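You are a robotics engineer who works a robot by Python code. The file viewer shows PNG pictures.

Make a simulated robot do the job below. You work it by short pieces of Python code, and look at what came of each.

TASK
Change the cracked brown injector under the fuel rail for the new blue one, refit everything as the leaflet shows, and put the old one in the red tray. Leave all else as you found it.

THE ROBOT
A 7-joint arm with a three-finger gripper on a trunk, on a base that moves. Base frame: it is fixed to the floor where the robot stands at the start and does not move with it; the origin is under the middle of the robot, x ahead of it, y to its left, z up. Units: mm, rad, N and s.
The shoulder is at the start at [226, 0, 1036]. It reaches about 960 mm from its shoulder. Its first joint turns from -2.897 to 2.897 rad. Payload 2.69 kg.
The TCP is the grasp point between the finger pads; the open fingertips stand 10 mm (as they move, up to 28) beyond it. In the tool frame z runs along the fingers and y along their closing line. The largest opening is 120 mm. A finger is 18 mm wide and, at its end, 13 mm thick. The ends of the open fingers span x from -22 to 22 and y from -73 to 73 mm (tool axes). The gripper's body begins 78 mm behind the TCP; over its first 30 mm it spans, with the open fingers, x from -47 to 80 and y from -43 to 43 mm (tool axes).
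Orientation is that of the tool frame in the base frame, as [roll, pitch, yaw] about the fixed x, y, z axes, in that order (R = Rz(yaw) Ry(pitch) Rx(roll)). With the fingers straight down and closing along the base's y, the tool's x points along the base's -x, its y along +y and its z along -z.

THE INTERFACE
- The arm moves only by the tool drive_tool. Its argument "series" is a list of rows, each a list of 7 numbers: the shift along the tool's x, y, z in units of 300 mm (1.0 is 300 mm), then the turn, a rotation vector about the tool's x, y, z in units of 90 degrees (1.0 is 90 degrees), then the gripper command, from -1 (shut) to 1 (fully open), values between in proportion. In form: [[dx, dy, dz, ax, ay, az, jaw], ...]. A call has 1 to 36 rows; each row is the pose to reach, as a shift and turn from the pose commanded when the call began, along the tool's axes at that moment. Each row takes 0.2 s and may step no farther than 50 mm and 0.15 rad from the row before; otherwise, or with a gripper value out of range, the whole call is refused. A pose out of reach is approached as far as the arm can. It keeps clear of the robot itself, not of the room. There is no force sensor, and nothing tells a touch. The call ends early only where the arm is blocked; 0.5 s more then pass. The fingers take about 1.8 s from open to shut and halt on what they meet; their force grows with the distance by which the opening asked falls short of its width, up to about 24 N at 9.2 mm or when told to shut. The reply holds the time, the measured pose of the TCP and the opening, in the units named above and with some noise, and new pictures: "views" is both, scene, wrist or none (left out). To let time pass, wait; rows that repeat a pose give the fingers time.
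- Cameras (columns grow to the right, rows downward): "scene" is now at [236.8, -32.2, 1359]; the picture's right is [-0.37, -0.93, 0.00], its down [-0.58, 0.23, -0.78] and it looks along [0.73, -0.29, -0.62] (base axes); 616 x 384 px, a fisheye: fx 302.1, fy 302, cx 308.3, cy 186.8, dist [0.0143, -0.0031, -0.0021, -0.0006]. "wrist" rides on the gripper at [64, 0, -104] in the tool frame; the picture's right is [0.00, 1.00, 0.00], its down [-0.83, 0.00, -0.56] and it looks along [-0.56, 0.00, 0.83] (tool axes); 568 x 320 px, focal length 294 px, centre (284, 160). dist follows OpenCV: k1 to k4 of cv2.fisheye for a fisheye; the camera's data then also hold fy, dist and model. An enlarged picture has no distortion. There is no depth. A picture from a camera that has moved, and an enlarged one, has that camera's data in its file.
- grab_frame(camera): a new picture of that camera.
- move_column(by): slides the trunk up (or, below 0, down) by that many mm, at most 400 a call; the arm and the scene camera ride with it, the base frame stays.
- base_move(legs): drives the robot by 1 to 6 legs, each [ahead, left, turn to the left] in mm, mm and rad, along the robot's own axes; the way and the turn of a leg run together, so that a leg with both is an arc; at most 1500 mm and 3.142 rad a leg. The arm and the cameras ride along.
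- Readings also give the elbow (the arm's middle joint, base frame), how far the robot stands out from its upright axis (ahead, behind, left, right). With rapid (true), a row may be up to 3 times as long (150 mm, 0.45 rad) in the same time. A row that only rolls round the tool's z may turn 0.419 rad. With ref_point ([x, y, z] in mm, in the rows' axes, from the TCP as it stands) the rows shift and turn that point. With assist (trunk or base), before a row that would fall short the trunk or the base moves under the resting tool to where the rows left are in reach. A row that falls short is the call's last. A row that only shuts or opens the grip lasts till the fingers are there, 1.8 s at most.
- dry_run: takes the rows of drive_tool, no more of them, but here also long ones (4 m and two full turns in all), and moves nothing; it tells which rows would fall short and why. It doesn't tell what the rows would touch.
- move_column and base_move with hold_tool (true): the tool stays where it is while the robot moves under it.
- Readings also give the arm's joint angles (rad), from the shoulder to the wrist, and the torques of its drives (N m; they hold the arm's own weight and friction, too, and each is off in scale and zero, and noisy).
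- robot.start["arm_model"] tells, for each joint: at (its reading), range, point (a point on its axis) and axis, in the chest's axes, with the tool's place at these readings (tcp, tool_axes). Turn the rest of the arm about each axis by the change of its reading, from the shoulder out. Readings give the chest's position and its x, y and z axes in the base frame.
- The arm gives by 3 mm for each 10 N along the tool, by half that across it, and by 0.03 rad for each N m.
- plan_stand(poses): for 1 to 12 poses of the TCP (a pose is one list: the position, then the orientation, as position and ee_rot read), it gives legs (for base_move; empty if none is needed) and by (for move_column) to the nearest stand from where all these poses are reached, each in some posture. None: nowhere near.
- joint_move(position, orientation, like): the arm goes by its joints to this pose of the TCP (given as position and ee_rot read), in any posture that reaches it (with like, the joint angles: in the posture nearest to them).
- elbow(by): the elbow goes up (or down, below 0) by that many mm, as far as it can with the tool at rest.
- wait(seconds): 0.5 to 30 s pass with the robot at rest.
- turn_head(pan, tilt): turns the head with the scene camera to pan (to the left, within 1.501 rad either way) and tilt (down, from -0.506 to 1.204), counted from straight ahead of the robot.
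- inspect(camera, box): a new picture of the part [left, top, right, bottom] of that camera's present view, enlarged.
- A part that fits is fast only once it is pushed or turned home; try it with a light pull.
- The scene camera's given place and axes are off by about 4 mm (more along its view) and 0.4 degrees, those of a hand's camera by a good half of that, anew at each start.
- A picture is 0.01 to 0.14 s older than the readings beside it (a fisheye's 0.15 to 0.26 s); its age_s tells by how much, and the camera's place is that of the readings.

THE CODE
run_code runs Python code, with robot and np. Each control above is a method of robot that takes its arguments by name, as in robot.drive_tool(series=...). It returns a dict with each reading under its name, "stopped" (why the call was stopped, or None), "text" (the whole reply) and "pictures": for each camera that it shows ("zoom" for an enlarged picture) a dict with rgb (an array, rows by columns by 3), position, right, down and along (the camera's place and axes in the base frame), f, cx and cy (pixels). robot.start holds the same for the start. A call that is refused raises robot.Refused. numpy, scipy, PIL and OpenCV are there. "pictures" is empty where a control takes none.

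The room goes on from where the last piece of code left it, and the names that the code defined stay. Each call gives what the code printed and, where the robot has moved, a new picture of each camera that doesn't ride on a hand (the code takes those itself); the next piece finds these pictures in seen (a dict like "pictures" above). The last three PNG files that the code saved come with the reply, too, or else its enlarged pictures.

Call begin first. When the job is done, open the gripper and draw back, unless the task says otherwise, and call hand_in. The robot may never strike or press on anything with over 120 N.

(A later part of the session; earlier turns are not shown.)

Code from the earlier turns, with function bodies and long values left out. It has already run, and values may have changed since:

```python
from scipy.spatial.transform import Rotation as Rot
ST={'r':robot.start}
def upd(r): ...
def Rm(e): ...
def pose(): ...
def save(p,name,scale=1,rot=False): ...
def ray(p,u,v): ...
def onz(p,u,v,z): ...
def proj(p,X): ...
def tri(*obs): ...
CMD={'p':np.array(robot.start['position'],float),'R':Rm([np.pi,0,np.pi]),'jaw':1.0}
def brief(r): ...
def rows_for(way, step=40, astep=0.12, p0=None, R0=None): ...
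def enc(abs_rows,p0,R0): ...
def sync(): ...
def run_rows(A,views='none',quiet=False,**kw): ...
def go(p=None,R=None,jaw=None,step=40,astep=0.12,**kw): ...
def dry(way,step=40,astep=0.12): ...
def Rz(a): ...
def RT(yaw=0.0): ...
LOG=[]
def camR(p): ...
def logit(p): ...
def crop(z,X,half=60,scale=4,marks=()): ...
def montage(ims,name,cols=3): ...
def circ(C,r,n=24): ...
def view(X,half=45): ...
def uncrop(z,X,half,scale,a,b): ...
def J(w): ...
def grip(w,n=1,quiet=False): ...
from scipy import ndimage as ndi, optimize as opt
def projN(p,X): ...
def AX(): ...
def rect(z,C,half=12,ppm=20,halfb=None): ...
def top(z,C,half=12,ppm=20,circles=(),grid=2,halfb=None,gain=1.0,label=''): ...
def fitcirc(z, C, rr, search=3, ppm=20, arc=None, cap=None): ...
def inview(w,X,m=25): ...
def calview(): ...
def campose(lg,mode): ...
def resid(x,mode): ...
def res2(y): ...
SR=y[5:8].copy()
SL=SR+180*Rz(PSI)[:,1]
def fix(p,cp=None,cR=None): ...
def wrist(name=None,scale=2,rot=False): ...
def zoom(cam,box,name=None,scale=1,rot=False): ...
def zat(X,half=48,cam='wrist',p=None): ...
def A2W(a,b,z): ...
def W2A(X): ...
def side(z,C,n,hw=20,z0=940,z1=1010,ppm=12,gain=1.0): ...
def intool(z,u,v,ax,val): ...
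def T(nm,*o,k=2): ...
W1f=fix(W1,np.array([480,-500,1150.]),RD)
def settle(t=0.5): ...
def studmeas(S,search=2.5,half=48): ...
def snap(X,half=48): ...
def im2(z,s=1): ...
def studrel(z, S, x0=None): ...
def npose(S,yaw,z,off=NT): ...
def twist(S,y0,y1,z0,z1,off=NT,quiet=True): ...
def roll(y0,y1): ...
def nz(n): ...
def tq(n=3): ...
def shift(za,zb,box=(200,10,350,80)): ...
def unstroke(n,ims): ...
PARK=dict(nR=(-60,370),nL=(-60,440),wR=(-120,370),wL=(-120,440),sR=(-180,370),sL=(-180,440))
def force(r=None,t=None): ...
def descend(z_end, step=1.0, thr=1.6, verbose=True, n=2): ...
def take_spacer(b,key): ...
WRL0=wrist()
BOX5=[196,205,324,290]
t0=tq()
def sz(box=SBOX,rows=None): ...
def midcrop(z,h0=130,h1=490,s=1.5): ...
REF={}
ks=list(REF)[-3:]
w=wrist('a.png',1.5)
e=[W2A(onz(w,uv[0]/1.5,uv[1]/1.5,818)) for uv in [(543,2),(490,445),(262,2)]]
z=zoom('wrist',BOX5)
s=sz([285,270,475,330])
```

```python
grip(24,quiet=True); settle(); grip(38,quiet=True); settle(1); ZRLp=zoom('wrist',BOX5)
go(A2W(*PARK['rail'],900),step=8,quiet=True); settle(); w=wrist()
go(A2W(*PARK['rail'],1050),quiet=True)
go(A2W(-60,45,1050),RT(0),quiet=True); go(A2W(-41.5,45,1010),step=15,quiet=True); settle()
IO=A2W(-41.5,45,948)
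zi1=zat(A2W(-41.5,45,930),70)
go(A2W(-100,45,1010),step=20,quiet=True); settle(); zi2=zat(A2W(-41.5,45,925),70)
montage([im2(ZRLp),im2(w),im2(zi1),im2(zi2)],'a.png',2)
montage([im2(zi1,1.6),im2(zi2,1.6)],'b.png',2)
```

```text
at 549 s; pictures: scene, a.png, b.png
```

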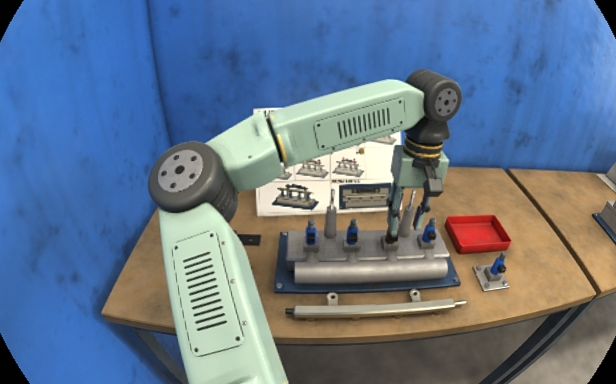

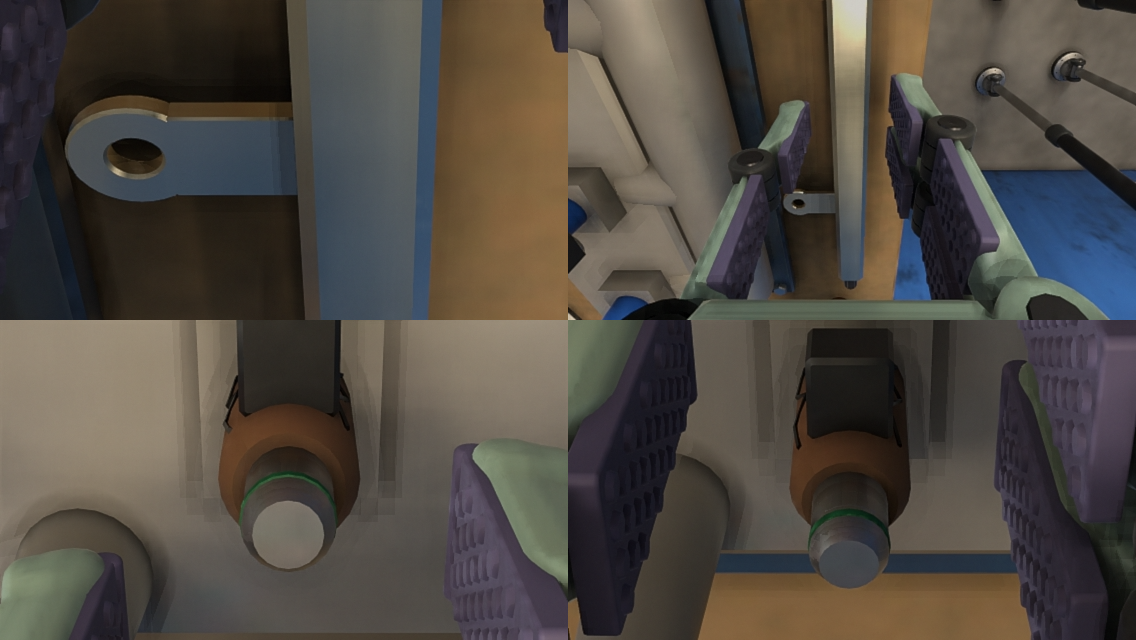

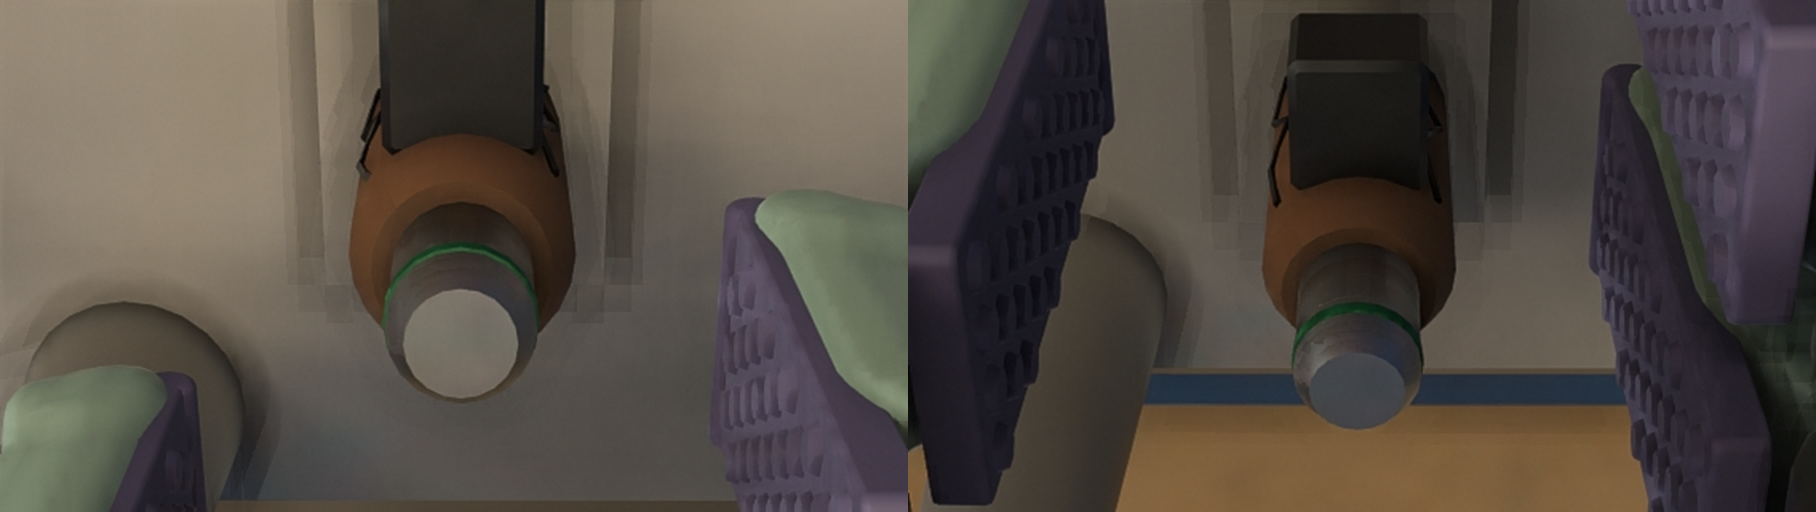

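```python
X=T('inj top',(zi1,461,343),(zi2,449,391),k=1.6)
for z in (zi1,zi2):
    c,r,s=fitcirc(z,X,(4.2,5.6),1.5); print(W2A(c),r,s)
IO=X.copy(); ia=W2A(IO)
montage([side(zi2,IO,AX()[0],16,885,960,10)],'b.png')
grip(34,quiet=True)
go(A2W(ia[0],ia[1]-0.6,1010),step=20,quiet=True); go(A2W(ia[0],ia[1]-0.6,970),step=10,quiet=True); go(A2W(ia[0],ia[1]-0.6,941),step=6); settle()
BOX6=[204,70,364,190]
z0=zoom('wrist',BOX6); s0=sz([360,190,430,260])
montage([im2(z0,1.5),im2(s0)],'a.png')
```

```text
inj top [-39.945  45.092 948.845] [0.368 0.368]
[-39.82   45.442 948.845] 5.199999999999997 4.024654000252587
[-39.87   44.767 948.845] 5.174999999999996 2.262255953520829
t 553.6 pos [690.3, -260.9, 941.9] rot [3.14, 0.001, 2.993] w 33.2 stop None
   q [-0.316, 1.796, 1.422, 1.607, 1.339, 1.707, 1.965] tq [0.32, 19.69, -7.91, -2.93, 0.16, -0.18, -0.05] elb [568.4, 74.4, 1120.3] chest [126.5, 0.6, 1034.6]
at 554 s; pictures: scene, b.png, a.png
```

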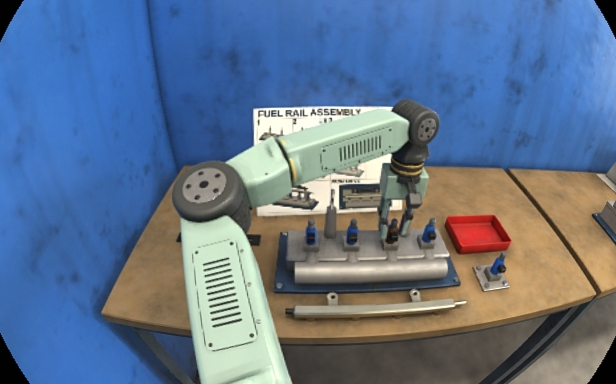

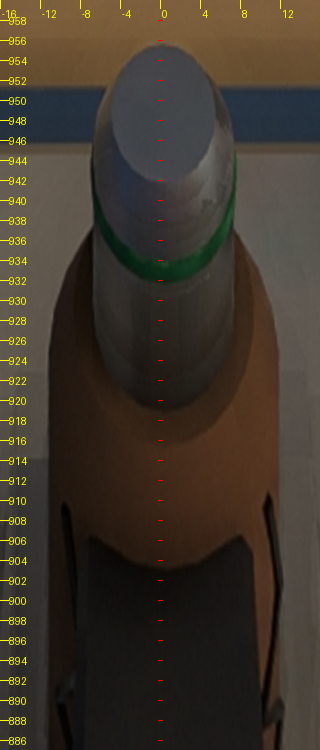

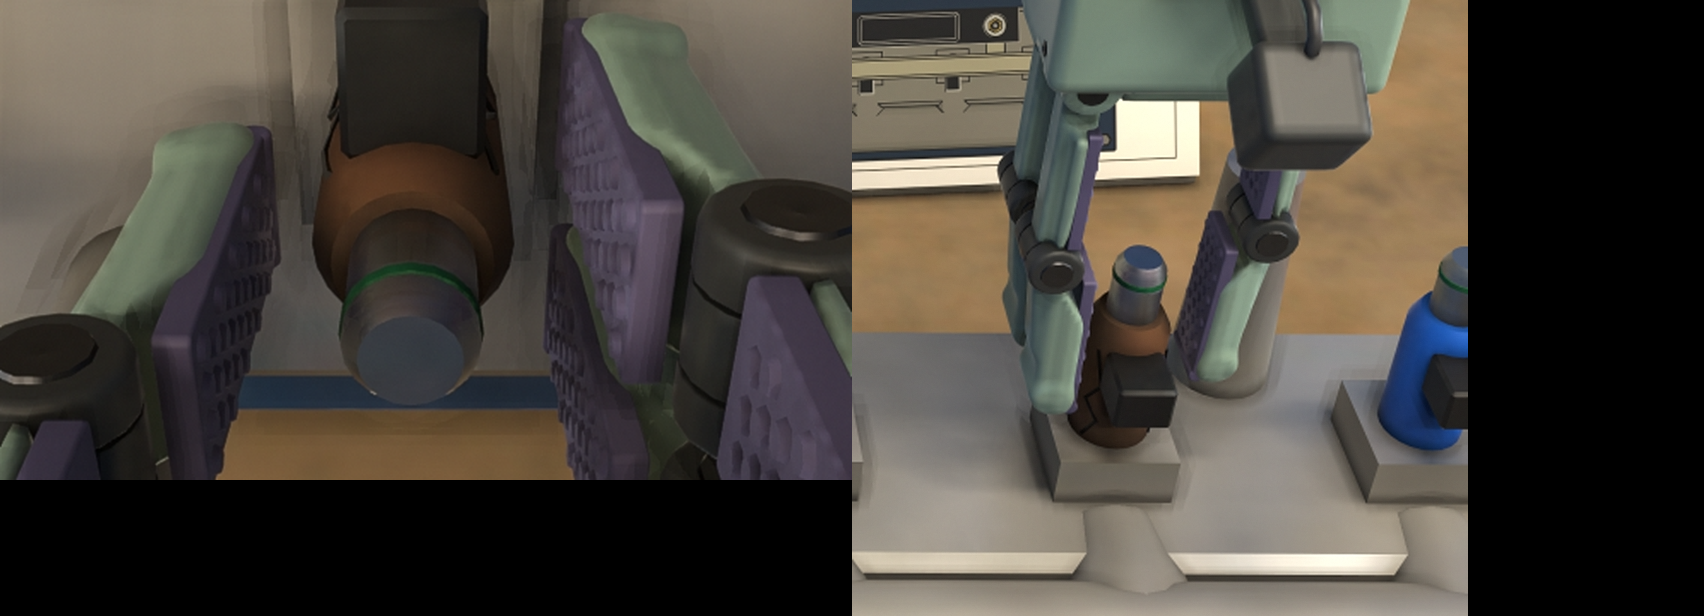

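```python
ZI=937.0
go(A2W(-40.3,44.6,ZI),step=4,quiet=True); settle(); ZIO_open=zoom('wrist',BOX6); SIO=sz([360,190,430,260])
grip(0); settle(); ZIO=zoom('wrist',BOX6); t0=tq()
for dz in (1.5,3,4.5,6):
    go(A2W(-40.3,44.6,ZI+dz),quiet=True); t=tq(2); print(dz,ST['r']['position'],ST['r']['grip_width'],t-t0)
z1=zoom('wrist',BOX6); s1=sz([360,190,430,260])
montage([im2(ZIO),im2(z1),im2(SIO),im2(s1)],'a.png',2)
```

```text
t 556.1 pos [688.0, -260.8, 937.9] rot [3.14, 0.001, 2.993] w 22.4 stop None
   q [-0.319, 1.792, 1.428, 1.616, 1.342, 1.702, 1.962] tq [0.25, 20.18, -8.05, -3.07, 0.17, -0.25, 0.0] elb [566.4, 80.7, 1117.8] chest [126.5, 0.6, 1034.6]
1.5 [689.5, -260.2, 939.2] 22.4 [ 0.197  0.047 -0.33  -0.022 -0.01  -0.01  -0.042]
3 [689.4, -261.3, 940.5] 22.4 [ 0.072  0.207 -0.495 -0.157 -0.02   0.005 -0.022]
4.5 [688.8, -259.8, 942.1] 22.4 [ 0.212  0.232 -0.06  -0.257 -0.015  0.01  -0.022]
6 [688.9, -260.1, 944.6] 22.4 [-0.203  0.037 -0.325 -0.037 -0.025  0.035  0.018]
at 564 s; pictures: scene, a.png
```

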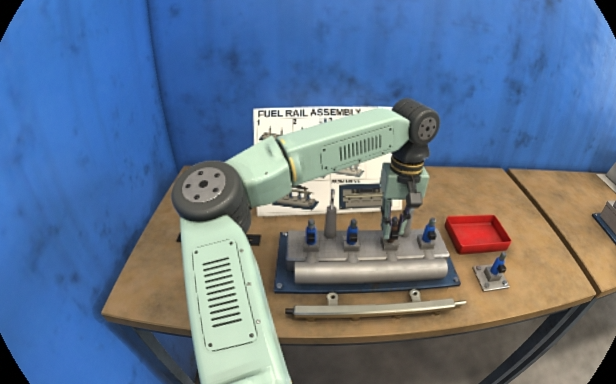

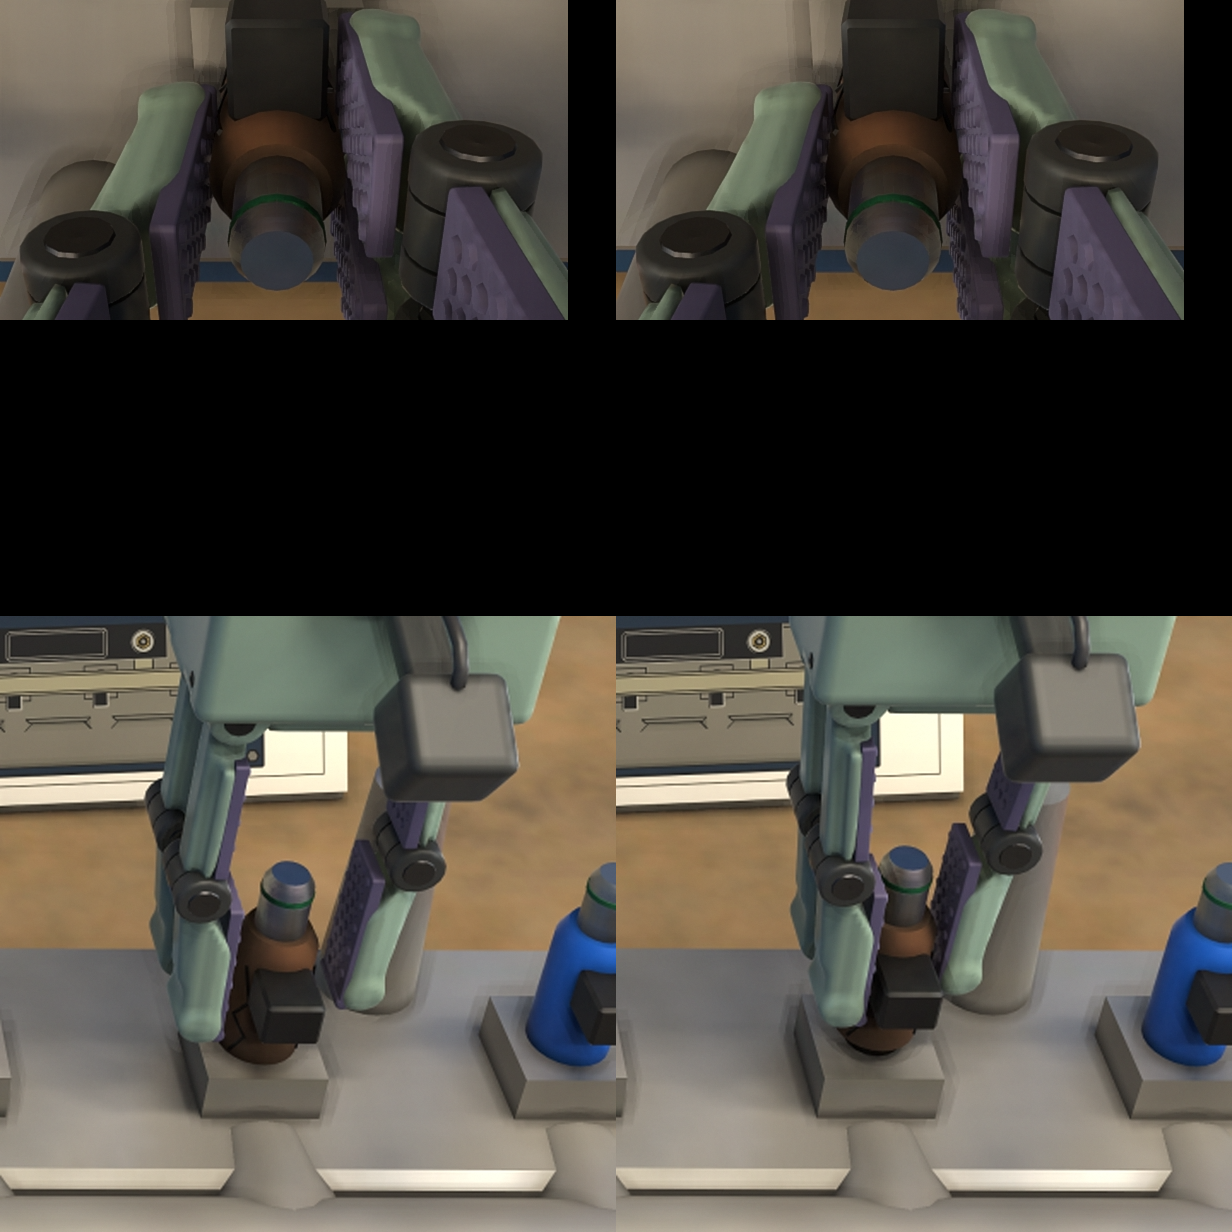

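```python
ims=[];SIREF={}
for dz in (14,22,32):
    go(A2W(-40.3,44.6,ZI+dz),step=2,quiet=True); settle(); SIREF[dz]=sz([360,190,430,260]); ims.append(im2(SIREF[dz]))
montage(ims,'a.png')
go(A2W(-40.3,44.6,1020),step=10,quiet=True); go(A2W(-70,44.6,1090),step=20,quiet=True)
go(A2W(-20,-228,1090),step=30,quiet=True); go(A2W(-20,-228,1020),step=30); settle(); wt=wrist('b.png',2)
for uv in [(422,259),(612,287),(597,405),(408,388)]: print(W2A(onz(W1f,uv[0]/2,uv[1]/2,845)))
```

```text
t 575.2 pos [664.9, -495.0, 1020.6] rot [-3.142, 0.001, 2.993] w 22.4 stop None
   q [0.457, 1.895, 1.522, 0.735, 1.384, 1.843, 2.063] tq [-0.5, 26.91, -5.18, -2.22, 0.18, -0.27, -0.08] elb [514.4, -178.1, 1152.7] chest [125.2, -0.2, 1037.4]
[ -43.162 -312.27   845.   ]
[ -40.692 -160.611  845.   ]
[  85.54  -150.178  845.   ]
[  91.347 -322.988  845.   ]
at 576 s; pictures: scene, a.png, b.png
```

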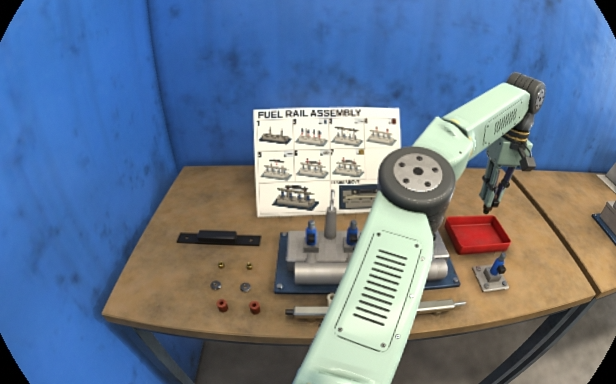

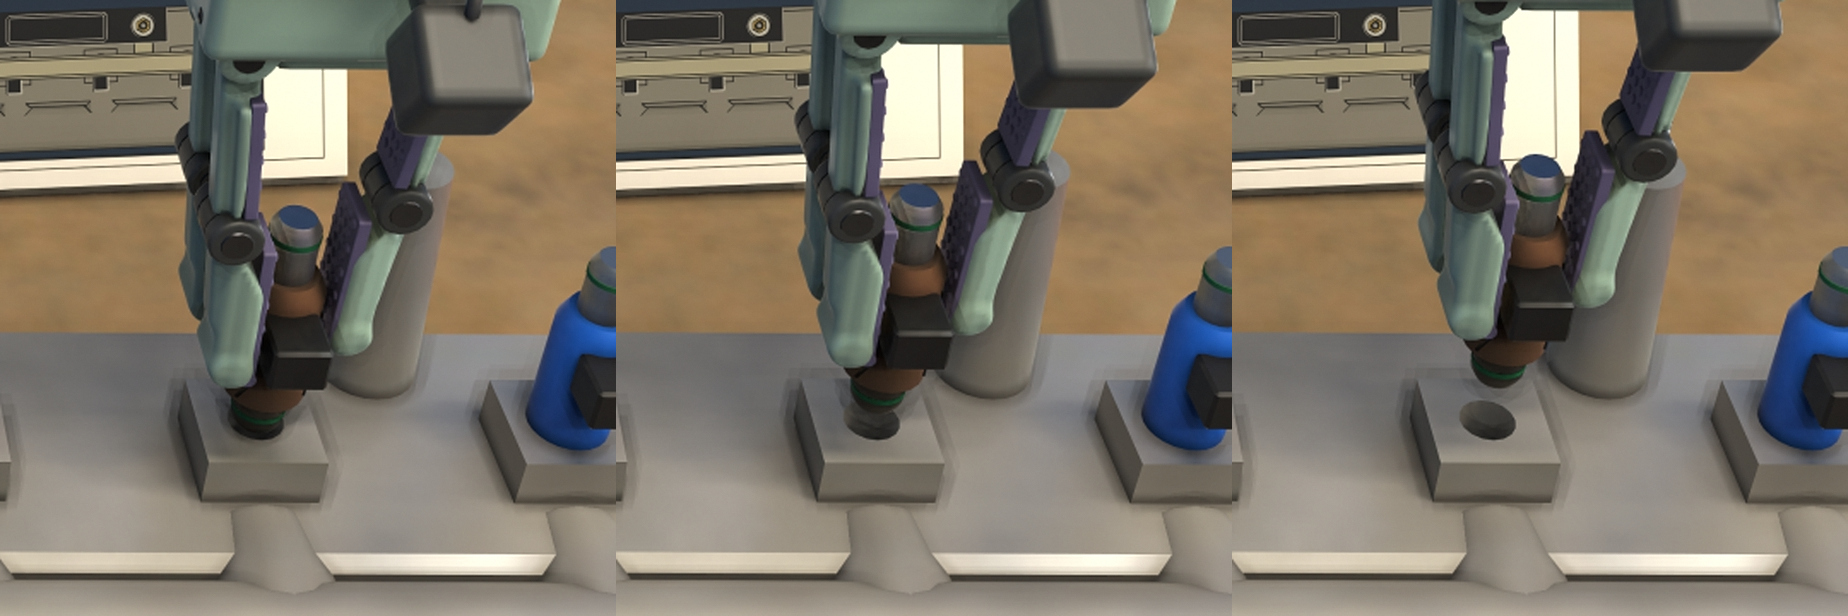

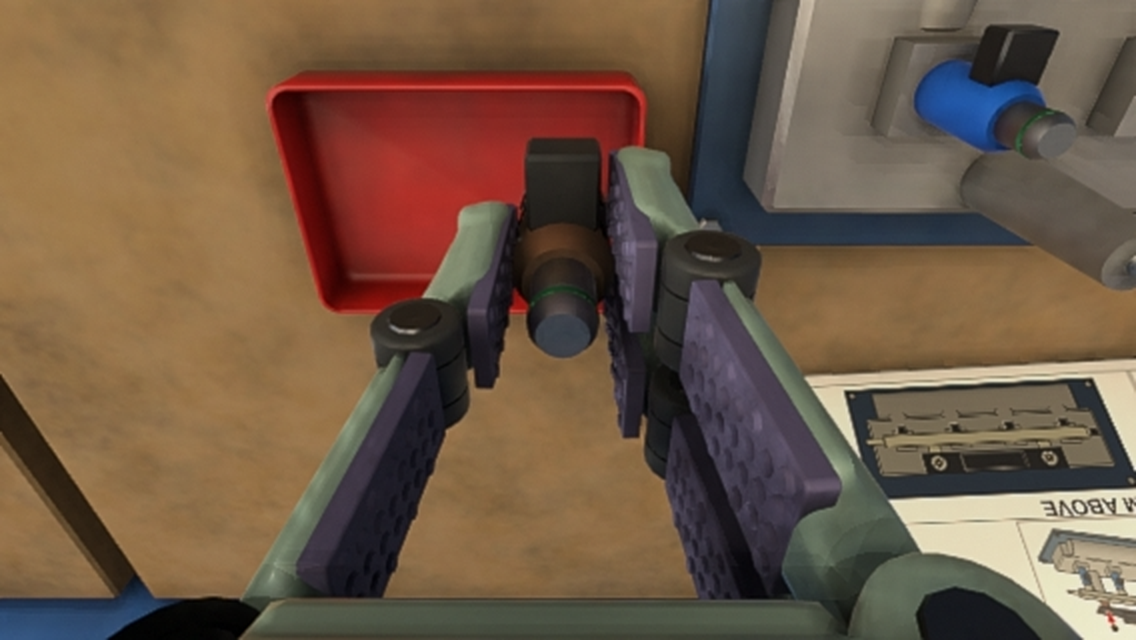

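```python
print(ST['r']['text']); print(CMD['p'], Rot.from_matrix(CMD['R']).as_euler('xyz'))
d=np.array([l['P']-l['cp'] for l in LOG]); print('old offset',d.mean(0),d.std(0))
dr=np.array([Rot.from_matrix(l['R']@l['cR'].T).as_rotvec() for l in LOG]); print('old rot',dr.mean(0)*1000,dr.std(0)*1000)
OLDOFF=d.mean(0)
CMD['p']=np.array(ST['r']['position'])-OLDOFF
print(W2A(CMD['p']))
dry([(A2W(-20,-190,1090),None,None),(A2W(-20,-228,1090),None,None)])
HIST=[]
def run_rows(A,views='none',quiet=False,**kw):
    r=None
    while A:
        n=36
        for i,(p,R,j) in enumerate(A[:36]):
            if np.linalg.norm(Rot.from_matrix(CMD['R'].T@R).as_rotvec())>2.9: n=i;break
        ch,A=A[:n],A[n:]
        r=upd(robot.drive_tool(series=enc(ch,CMD['p'],CMD['R']),views=views if not A else 'none',**kw))
        CMD['p'],CMD['R'],CMD['jaw']=ch[-1]
        P,R=pose(); HIST.append((CMD['p'].copy(),CMD['R'].copy(),P,R))
        if r['stopped'] or 'short' in r['text'] or np.linalg.norm(P-CMD['p'])>12:
            print('OFF COURSE',CMD['p'],r['text']); raise RuntimeError('off course')
    if not quiet: brief(r)
    return r
```

```text
clock: 575.7
position: [665.2, -494.9, 1020.6]
ee_rot: [3.14, 0.001, 2.993]
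grip_width: 22.4
joint angles: [0.457, 1.895, 1.522, 0.735, 1.384, 1.843, 2.065]
joint torques: [0.11, 27.38, -5.17, -2.53, 0.25, -0.13, -0.04]
elbow: [514.4, -178.1, 1152.7]
trunk travel left (down, up): [-613.0, 0.0]
robot x, y, heading: [1.1, 1.0, -0.002]
stands out: [715.0, 306.0, 306.0, 541.0]
chest position: [125.4, -0.2, 1037.3]
chest axes: [[1.0, 0.0, 0.0], [0.0, 1.0, 0.0], [0.0, 0.0, 1.0]]
head pan, tilt: [-0.15, 0.602]
[ 667.32  -532.845 1020.   ] [3.142 0.    2.992]
old offset [ 0.786 -0.2    0.582] [0.713 0.69  0.888]
old rot [ 1.074 -0.981  1.552] [1.807 2.144 1.468]
[ -28.546 -190.711 1020.018]
would fall short: row 1, 2 (row 1: the arm is stretched; short by 9.0 mm and 0.0 rad; no clear posture reaches the last pose from here; it does with the base 71.0 mm ahead and -71.0 to the left; it does with the tool turned by [-0.524, 0.07, 0.0] rad about the base axes; with assist the robot looks for a place from which the rows are in reach)
at 576 s; pictures: scene
```

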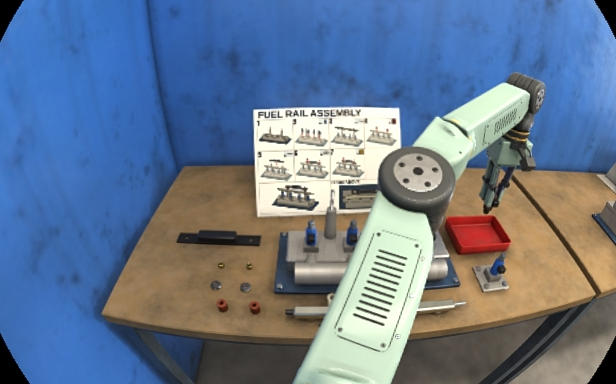

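```python
wt=fix(wt)
for a,b in [((270,92),(412,272)),((645,92),(617,292)),((325,311),(408,388))]:
    T('rim',(wt,*a),(W1f,*b))
def Ry(a): return Rot.from_euler('y',a).as_matrix()
RTR=RT(np.radians(135))@Ry(np.radians(45))
way=[(A2W(-30,-170,1020),RT(np.radians(70)),None),(A2W(-30,-170,1020),RT(np.radians(135)),None),(A2W(0,-225,1000),RTR,None),(A2W(18,-243,950),None,None),(A2W(18,-243,865),None,None)]
dry(way)
```

```text
rim [ -32.514 -320.495  850.217] [1.573 1.573]
rim [ -26.633 -152.648  826.841] [0.239 0.239]
rim [  79.901 -320.626  857.127] [0.103 0.103]
every row is in reach
at 576 s; pictures: scene
```

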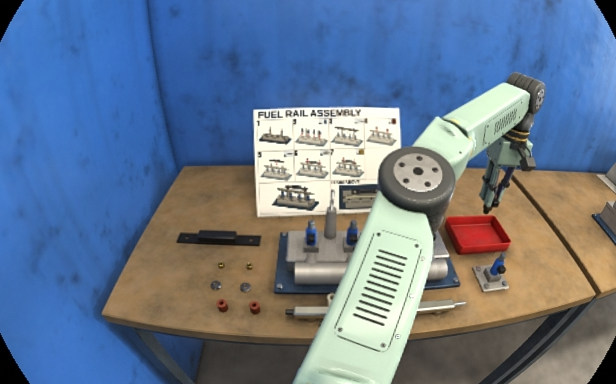

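```python
run_rows(rows_for(way[:4],step=20,astep=0.1)); settle()
w=wrist('a.png',1.5); s=sz([420,170,540,290]); save(s,'b.png',1.3)
```

```text
t 583.3 pos [704.9, -552.2, 950.0] rot [3.137, -0.781, -0.927] w 22.4 stop None
   q [0.07, 1.838, 1.648, 1.515, 1.854, 0.916, -0.846] tq [-0.11, 23.43, -8.99, -4.08, 1.12, -1.29, -0.14] elb [570.1, -59.4, 1129.4] chest [125.4, -0.1, 1037.0]
at 584 s; pictures: scene, a.png, b.png
```

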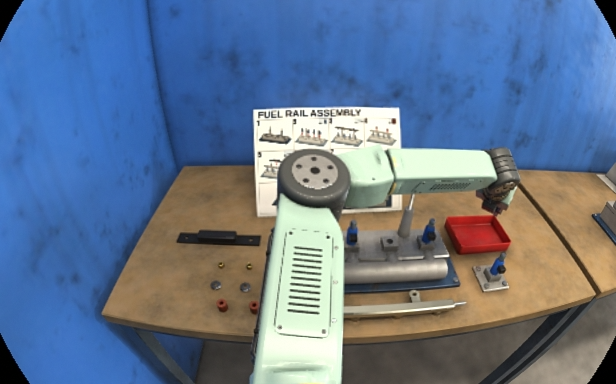

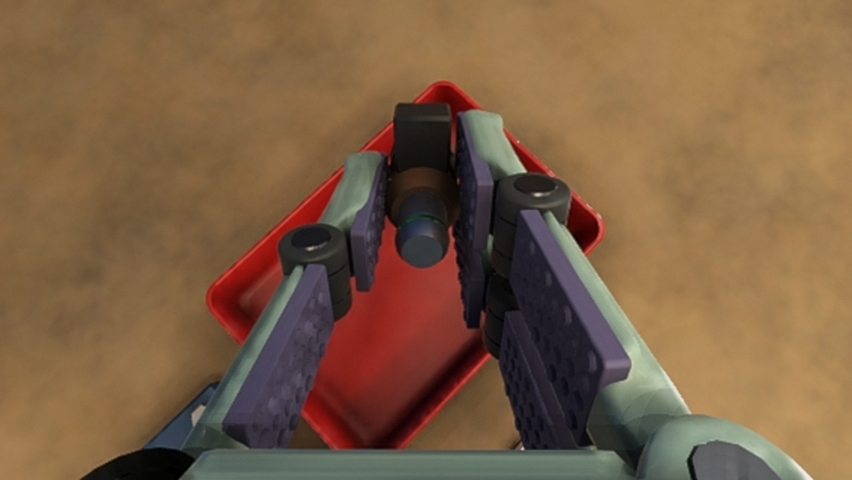

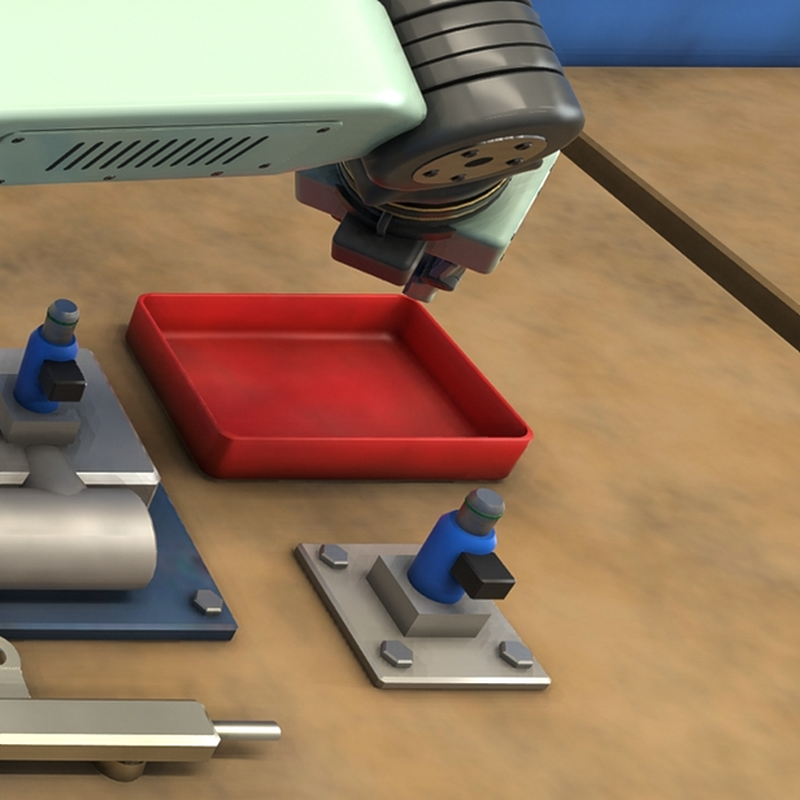

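```python
go(A2W(18,-243,900),step=12,quiet=True); settle(); s0=sz([400,170,540,310])
go(A2W(18,-243,878),step=6,quiet=True)
print(descend(864,step=1.5,thr=1.2))
w=wrist(); s=sz([400,170,540,310]); montage([im2(s0),im2(s),im2(w)],'a.png')
```

```text
876.5 [705.2, -553.3, 877.0] [22.9   -8.99  -3.52   1.055 -1.08 ] 28.06
875.0 [704.8, -554.1, 876.7] [22.75  -9.185 -3.295  1.02  -1.09 ] 27.81
873.5 [704.9, -552.6, 873.4] [23.01  -9.11  -3.42   1.065 -1.085] 28.14
872.0 [705.0, -554.1, 874.9] [23.01  -8.87  -3.385  1.04  -1.065] 28.04
870.5 [703.4, -553.5, 873.2] [21.12  -7.61  -2.18   0.61  -0.635] 24.93
True
at 594 s; pictures: scene, a.png
```

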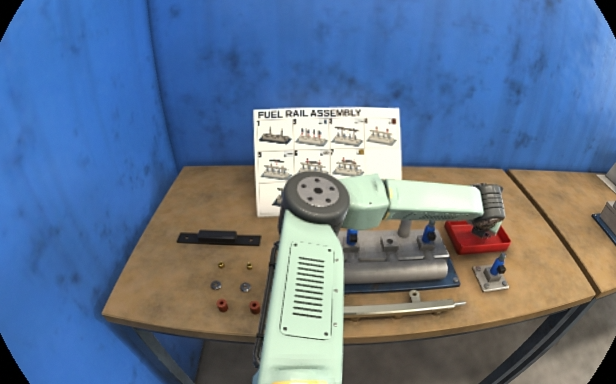

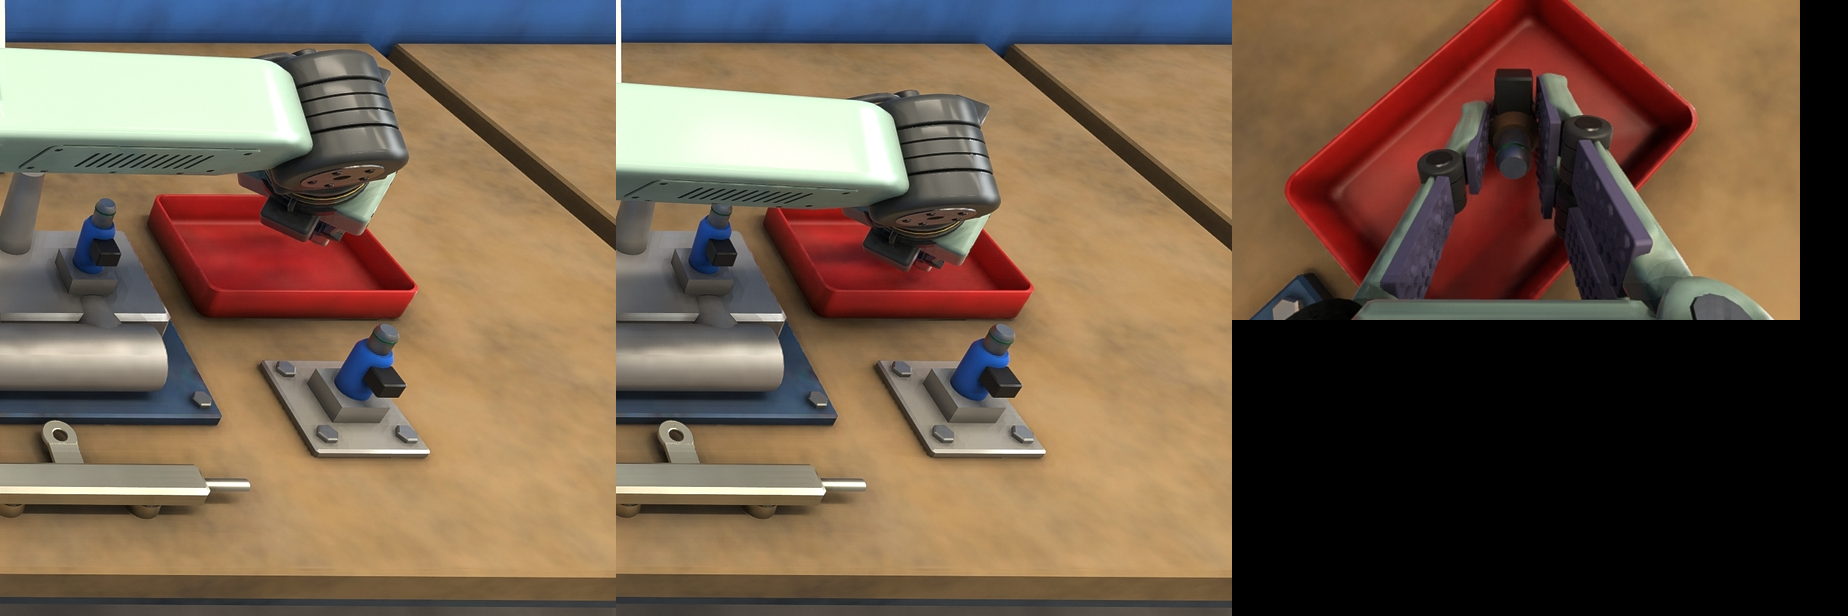

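```python
go(A2W(18,-243,871.3),quiet=True)
grip(19,quiet=True); grip(23,quiet=True); settle(); grip(27,quiet=True); settle(); w0=wrist(); grip(40,quiet=True); settle(1.5); w1=wrist()
go(A2W(18,-243,950),step=12,quiet=True); settle(); w2=wrist()
montage([im2(w0),im2(w1),im2(w2)],'a.png')
```

```text
at 602 s; pictures: scene, a.png
```

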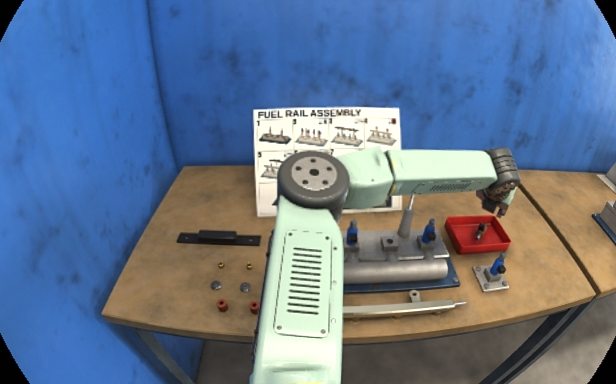

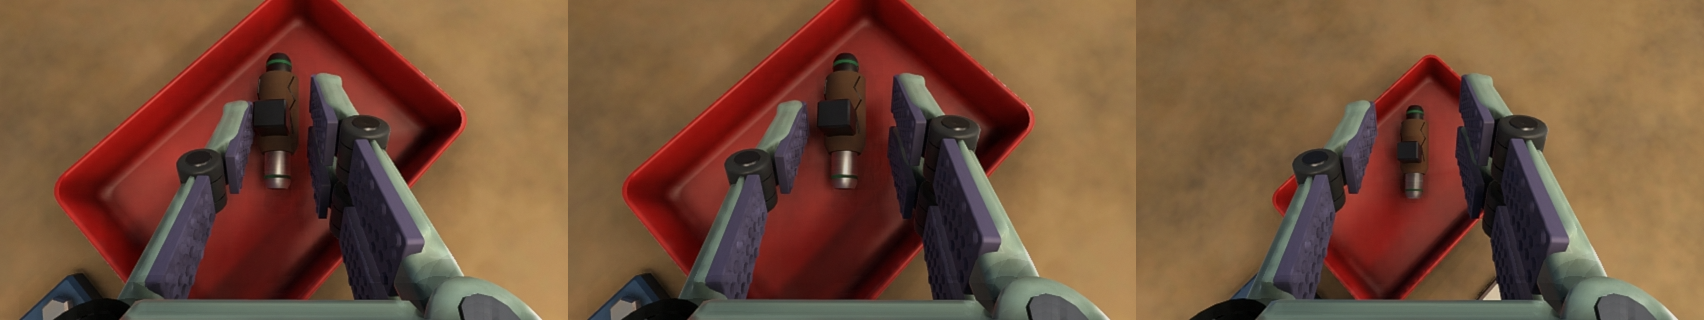

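```python
run_rows(rows_for([(A2W(0,-225,1000),RTR,None),(A2W(-30,-170,1020),RT(np.radians(135)),None),(A2W(-30,-130,1050),RT(np.radians(70)),None),(A2W(-30,-100,1060),RT(0),None)],step=25,astep=0.12))
grip(70,quiet=True)
OB2=[];ims=[]
for ab,zz,yaw in [((0,0),1075,0),((0,0),1045,0),((-35,0),1050,0),((0,0),1060,90),((0,0),1050,180),((0,180),1060,180),((0,180),1045,90),((0,180),1060,0),((-35,180),1045,0),((0,180),1050,0)]:
    go(A2W(*ab,zz),RT(np.radians(yaw)),quiet=True) if abs(yaw-np.degrees(Rot.from_matrix(CMD['R']@RT(0).T).as_rotvec()[2]))%360<170 else go(A2W(*ab,zz),RT(np.radians(yaw)),quiet=True)
    settle(); S=SR if ab[1]==0 else SL
    z,c,r,s=studmeas(S,3.5); print(ab,zz,yaw,W2A(c),r,round(s,2),np.array(ST['r']['position'])-CMD['p']); OB2.append((S.copy(),z,projN(z,c)[0])); ims.append(top(z,c,6,15,[(c,r)]))
montage(ims,'a.png',5)
```

```text
t 608.7 pos [677.7, -404.8, 1059.7] rot [-3.139, 0.001, 2.995] w 40.0 stop None
   q [0.164, 1.936, 1.386, 1.047, 1.33, 1.899, 2.004] tq [-0.44, 23.4, -6.62, -2.4, 0.27, -0.19, -0.07] elb [548.1, -86.1, 1170.1] chest [125.5, -0.1, 1036.4]
(0, 0) 1075 0 [  -0.65    -0.95  1001.627] 2.975 4.04 [2.3   0.154 0.7  ]
(0, 0) 1045 0 [  -0.175   -1.3   1001.627] 3.0 3.59 [ 2.7   -0.246  0.3  ]
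(-35, 0) 1050 0 [   0.3     -1.6   1001.627] 2.975 2.54 [1.511 1.55  0.2  ]
(0, 0) 1060 90 [  -0.95    -0.375 1001.627] 2.975 3.18 [ 2.    -1.146  0.   ]
(0, 0) 1050 180 [  -0.35    -1.075 1001.627] 3.0 7.07 [-0.4    0.554  0.9  ]
(0, 180) 1060 180 [  -0.675  179.125 1001.627] 3.0 5.33 [0.436 0.655 0.6  ]
(0, 180) 1045 90 [  -1.1    179.825 1001.627] 2.975 2.78 [ 0.736 -1.145  0.5  ]
(0, 180) 1060 0 [  -0.325  179.7   1001.627] 2.975 3.24 [ 1.736 -0.945  0.1  ]
(-35, 180) 1045 0 [  -0.5    179.75  1001.627] 2.95 2.44 [ 1.047 -0.649  0.8  ]
(0, 180) 1050 0 [   0.075  179.825 1001.627] 2.975 2.93 [ 0.836 -0.145 -0.2  ]
at 632 s; pictures: scene, a.png
```

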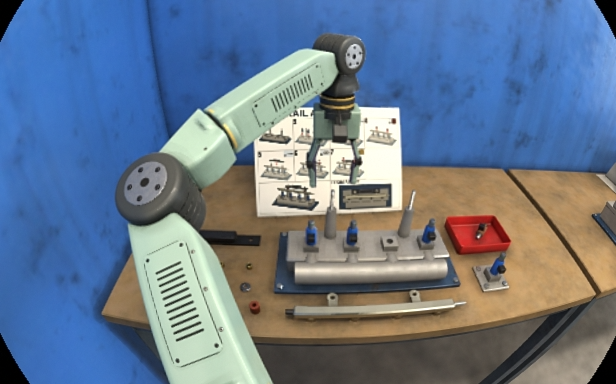

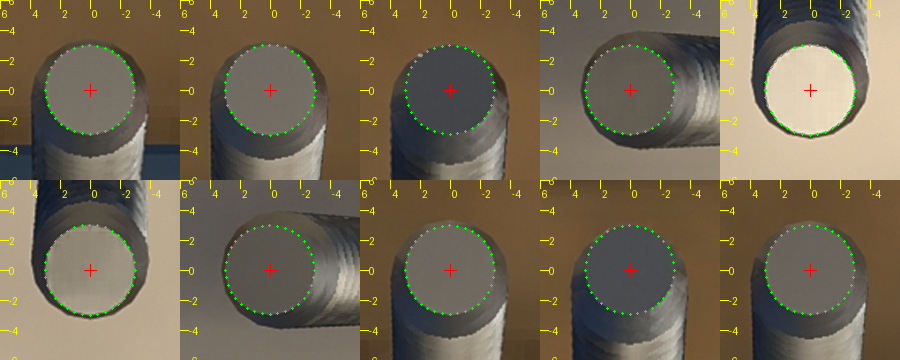

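```python
def r3(t):
    return np.concatenate([(projN(z,S+t)[0]-uv)/z['f']*np.linalg.norm(S-z['position']) for S,z,uv in OB2])
s=opt.least_squares(r3,np.zeros(3)); print(s.x,np.sqrt(np.mean(s.fun**2)))
dr=np.array([Rot.from_matrix(h[3]@h[1].T).as_rotvec() for h in HIST]); print('new rot',dr.mean(0)*1000,dr.std(0)*1000,len(dr))
CMD['p']=CMD['p']-s.x
go(A2W(-40,100,1050),quiet=True); go(A2W(-40,45,1040),quiet=True); grip(40,quiet=True); go(A2W(-40,45,960),step=15,quiet=True); settle()
zh=zat(A2W(-40,45,889)); c,r,sc=fitcirc(zh,A2W(-40,45,889),(6,9),2.5); print('seat',W2A(c),r,sc); i1=top(zh,A2W(-40,45,889),16,18,[(c,r)])
go(A2W(-75,45,960),step=15,quiet=True); settle(); zh2=zat(A2W(-40,45,889)); c2,r,sc=fitcirc(zh2,A2W(-40,45,889),(6,9),2.5); print('seat',W2A(c2),r,sc); i2=top(zh2,A2W(-40,45,889),16,18,[(c2,r)])
go(A2W(-100,45,1020),step=20,quiet=True)
IN=A2W(-124,-224,900)
dry([(A2W(-124,-224,1020),None,None),(A2W(-124,-224,890),None,None)])
go(A2W(-124,-224,1020),quiet=True); go(A2W(-124,-224,960),step=20,quiet=True); settle(); zn1=zat(IN+[0,0,-15],70)
go(A2W(-175,-224,960),step=20,quiet=True); settle(); zn2=zat(IN+[0,0,-15],70)
montage([i1,i2],'a.png'); montage([im2(zn1,1.6),im2(zn2,1.6)],'b.png')
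```

```text
[-0.702 -0.663  0.683] 0.4041494389578368
new rot [-0.318  1.473  2.076] [1.888 3.253 2.727] 26
seat [-40.375  45.45  889.   ] 7.899999999999993 5.227058011078949
seat [-40.1    44.925 889.   ] 7.924999999999994 3.9031020080945544
every row is in reach
at 644 s; pictures: scene, a.png, b.png
```

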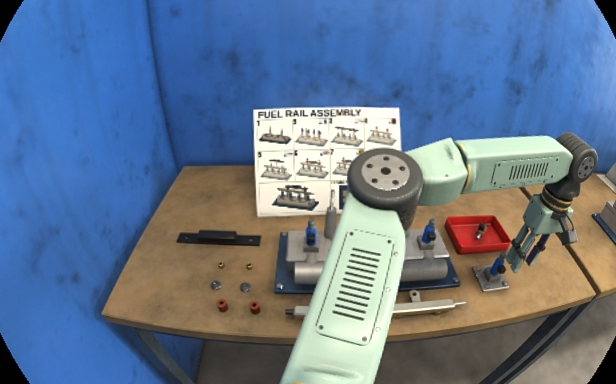

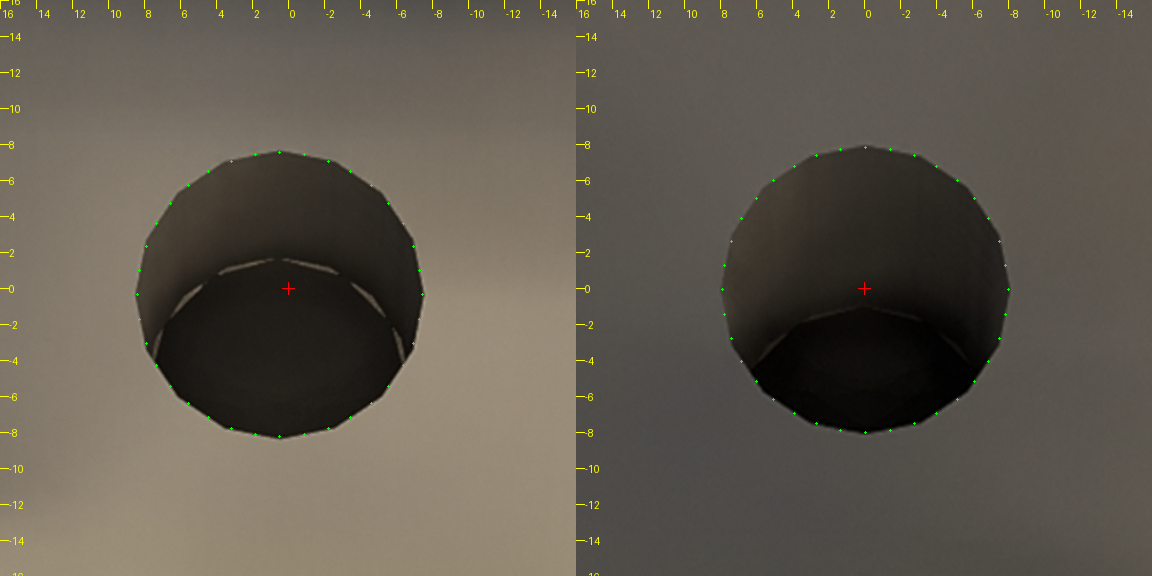

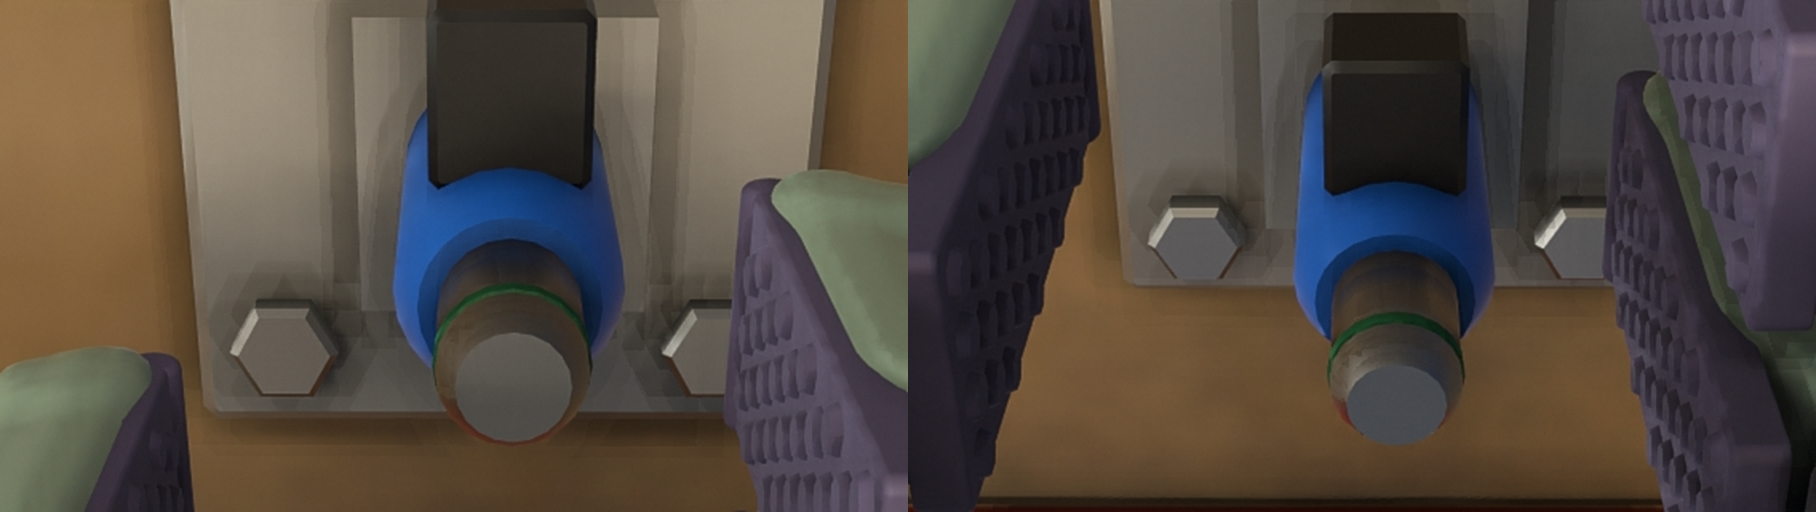

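```python
IN=T('new top',(zn1,513,387),(zn2,489,404),k=1.6); na=W2A(IN)
for z in (zn1,zn2):
    c,r,s=fitcirc(z,IN,(4.8,5.6),1.5); print(W2A(c),r,s)
ZN2=IN[2]-11.8
grip(34,quiet=True)
go(A2W(na[0]-0.3,na[1]-0.5,960),step=20,quiet=True); go(A2W(na[0]-0.3,na[1]-0.5,920),step=10,quiet=True); go(A2W(na[0]-0.3,na[1]-0.5,ZN2),step=5); settle()
z0=zoom('wrist',BOX6)
def toolcirc(z,zt,x0=0,y0=0.7,rr=(4.8,5.6),search=2.5,arc=None):
    C=z['cp']+z['cR']@np.array([x0,y0,zt]); c,r,s=fitcirc(z,C,rr,search,arc=arc); return z['cR'].T@(c-z['cp']),r,s
print(toolcirc(ZIO_open,-11.8),toolcirc(ZIO,-11.8),toolcirc(z0,-11.8))
montage([im2(ZIO_open,1.5),im2(z0,1.5)],'a.png')
```

```text
new top [-119.239 -219.451  905.702] [0.585 0.585]
[-119.139 -218.826  905.702] 5.199999999999998 2.919368768337579
[-119.089 -220.051  905.702] 5.174999999999998 2.2478186902090664
t 648.3 pos [570.8, -511.3, 895.0] rot [3.141, 0.0, 2.993] w 34.2 stop None
   q [0.34, 1.761, 1.576, 1.258, 1.388, 1.627, 1.684] tq [-0.5, 23.81, -7.25, -2.16, 0.24, -0.2, -0.09] elb [545.8, -148.2, 1106.4] chest [125.2, 0.7, 1037.5]
(array([ -1.375,   0.25 , -11.8  ]), np.float64(5.224999999999999), np.float64(1.9996281405807288)) (array([ -1.375,   0.725, -11.8  ]), np.float64(5.224999999999999), np.float64(1.9305590935951065)) (array([ -0.4  ,   0.075, -11.8  ]), np.float64(5.174999999999998), np.float64(2.077188130899318))
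at 649 s; pictures: scene, a.png
```

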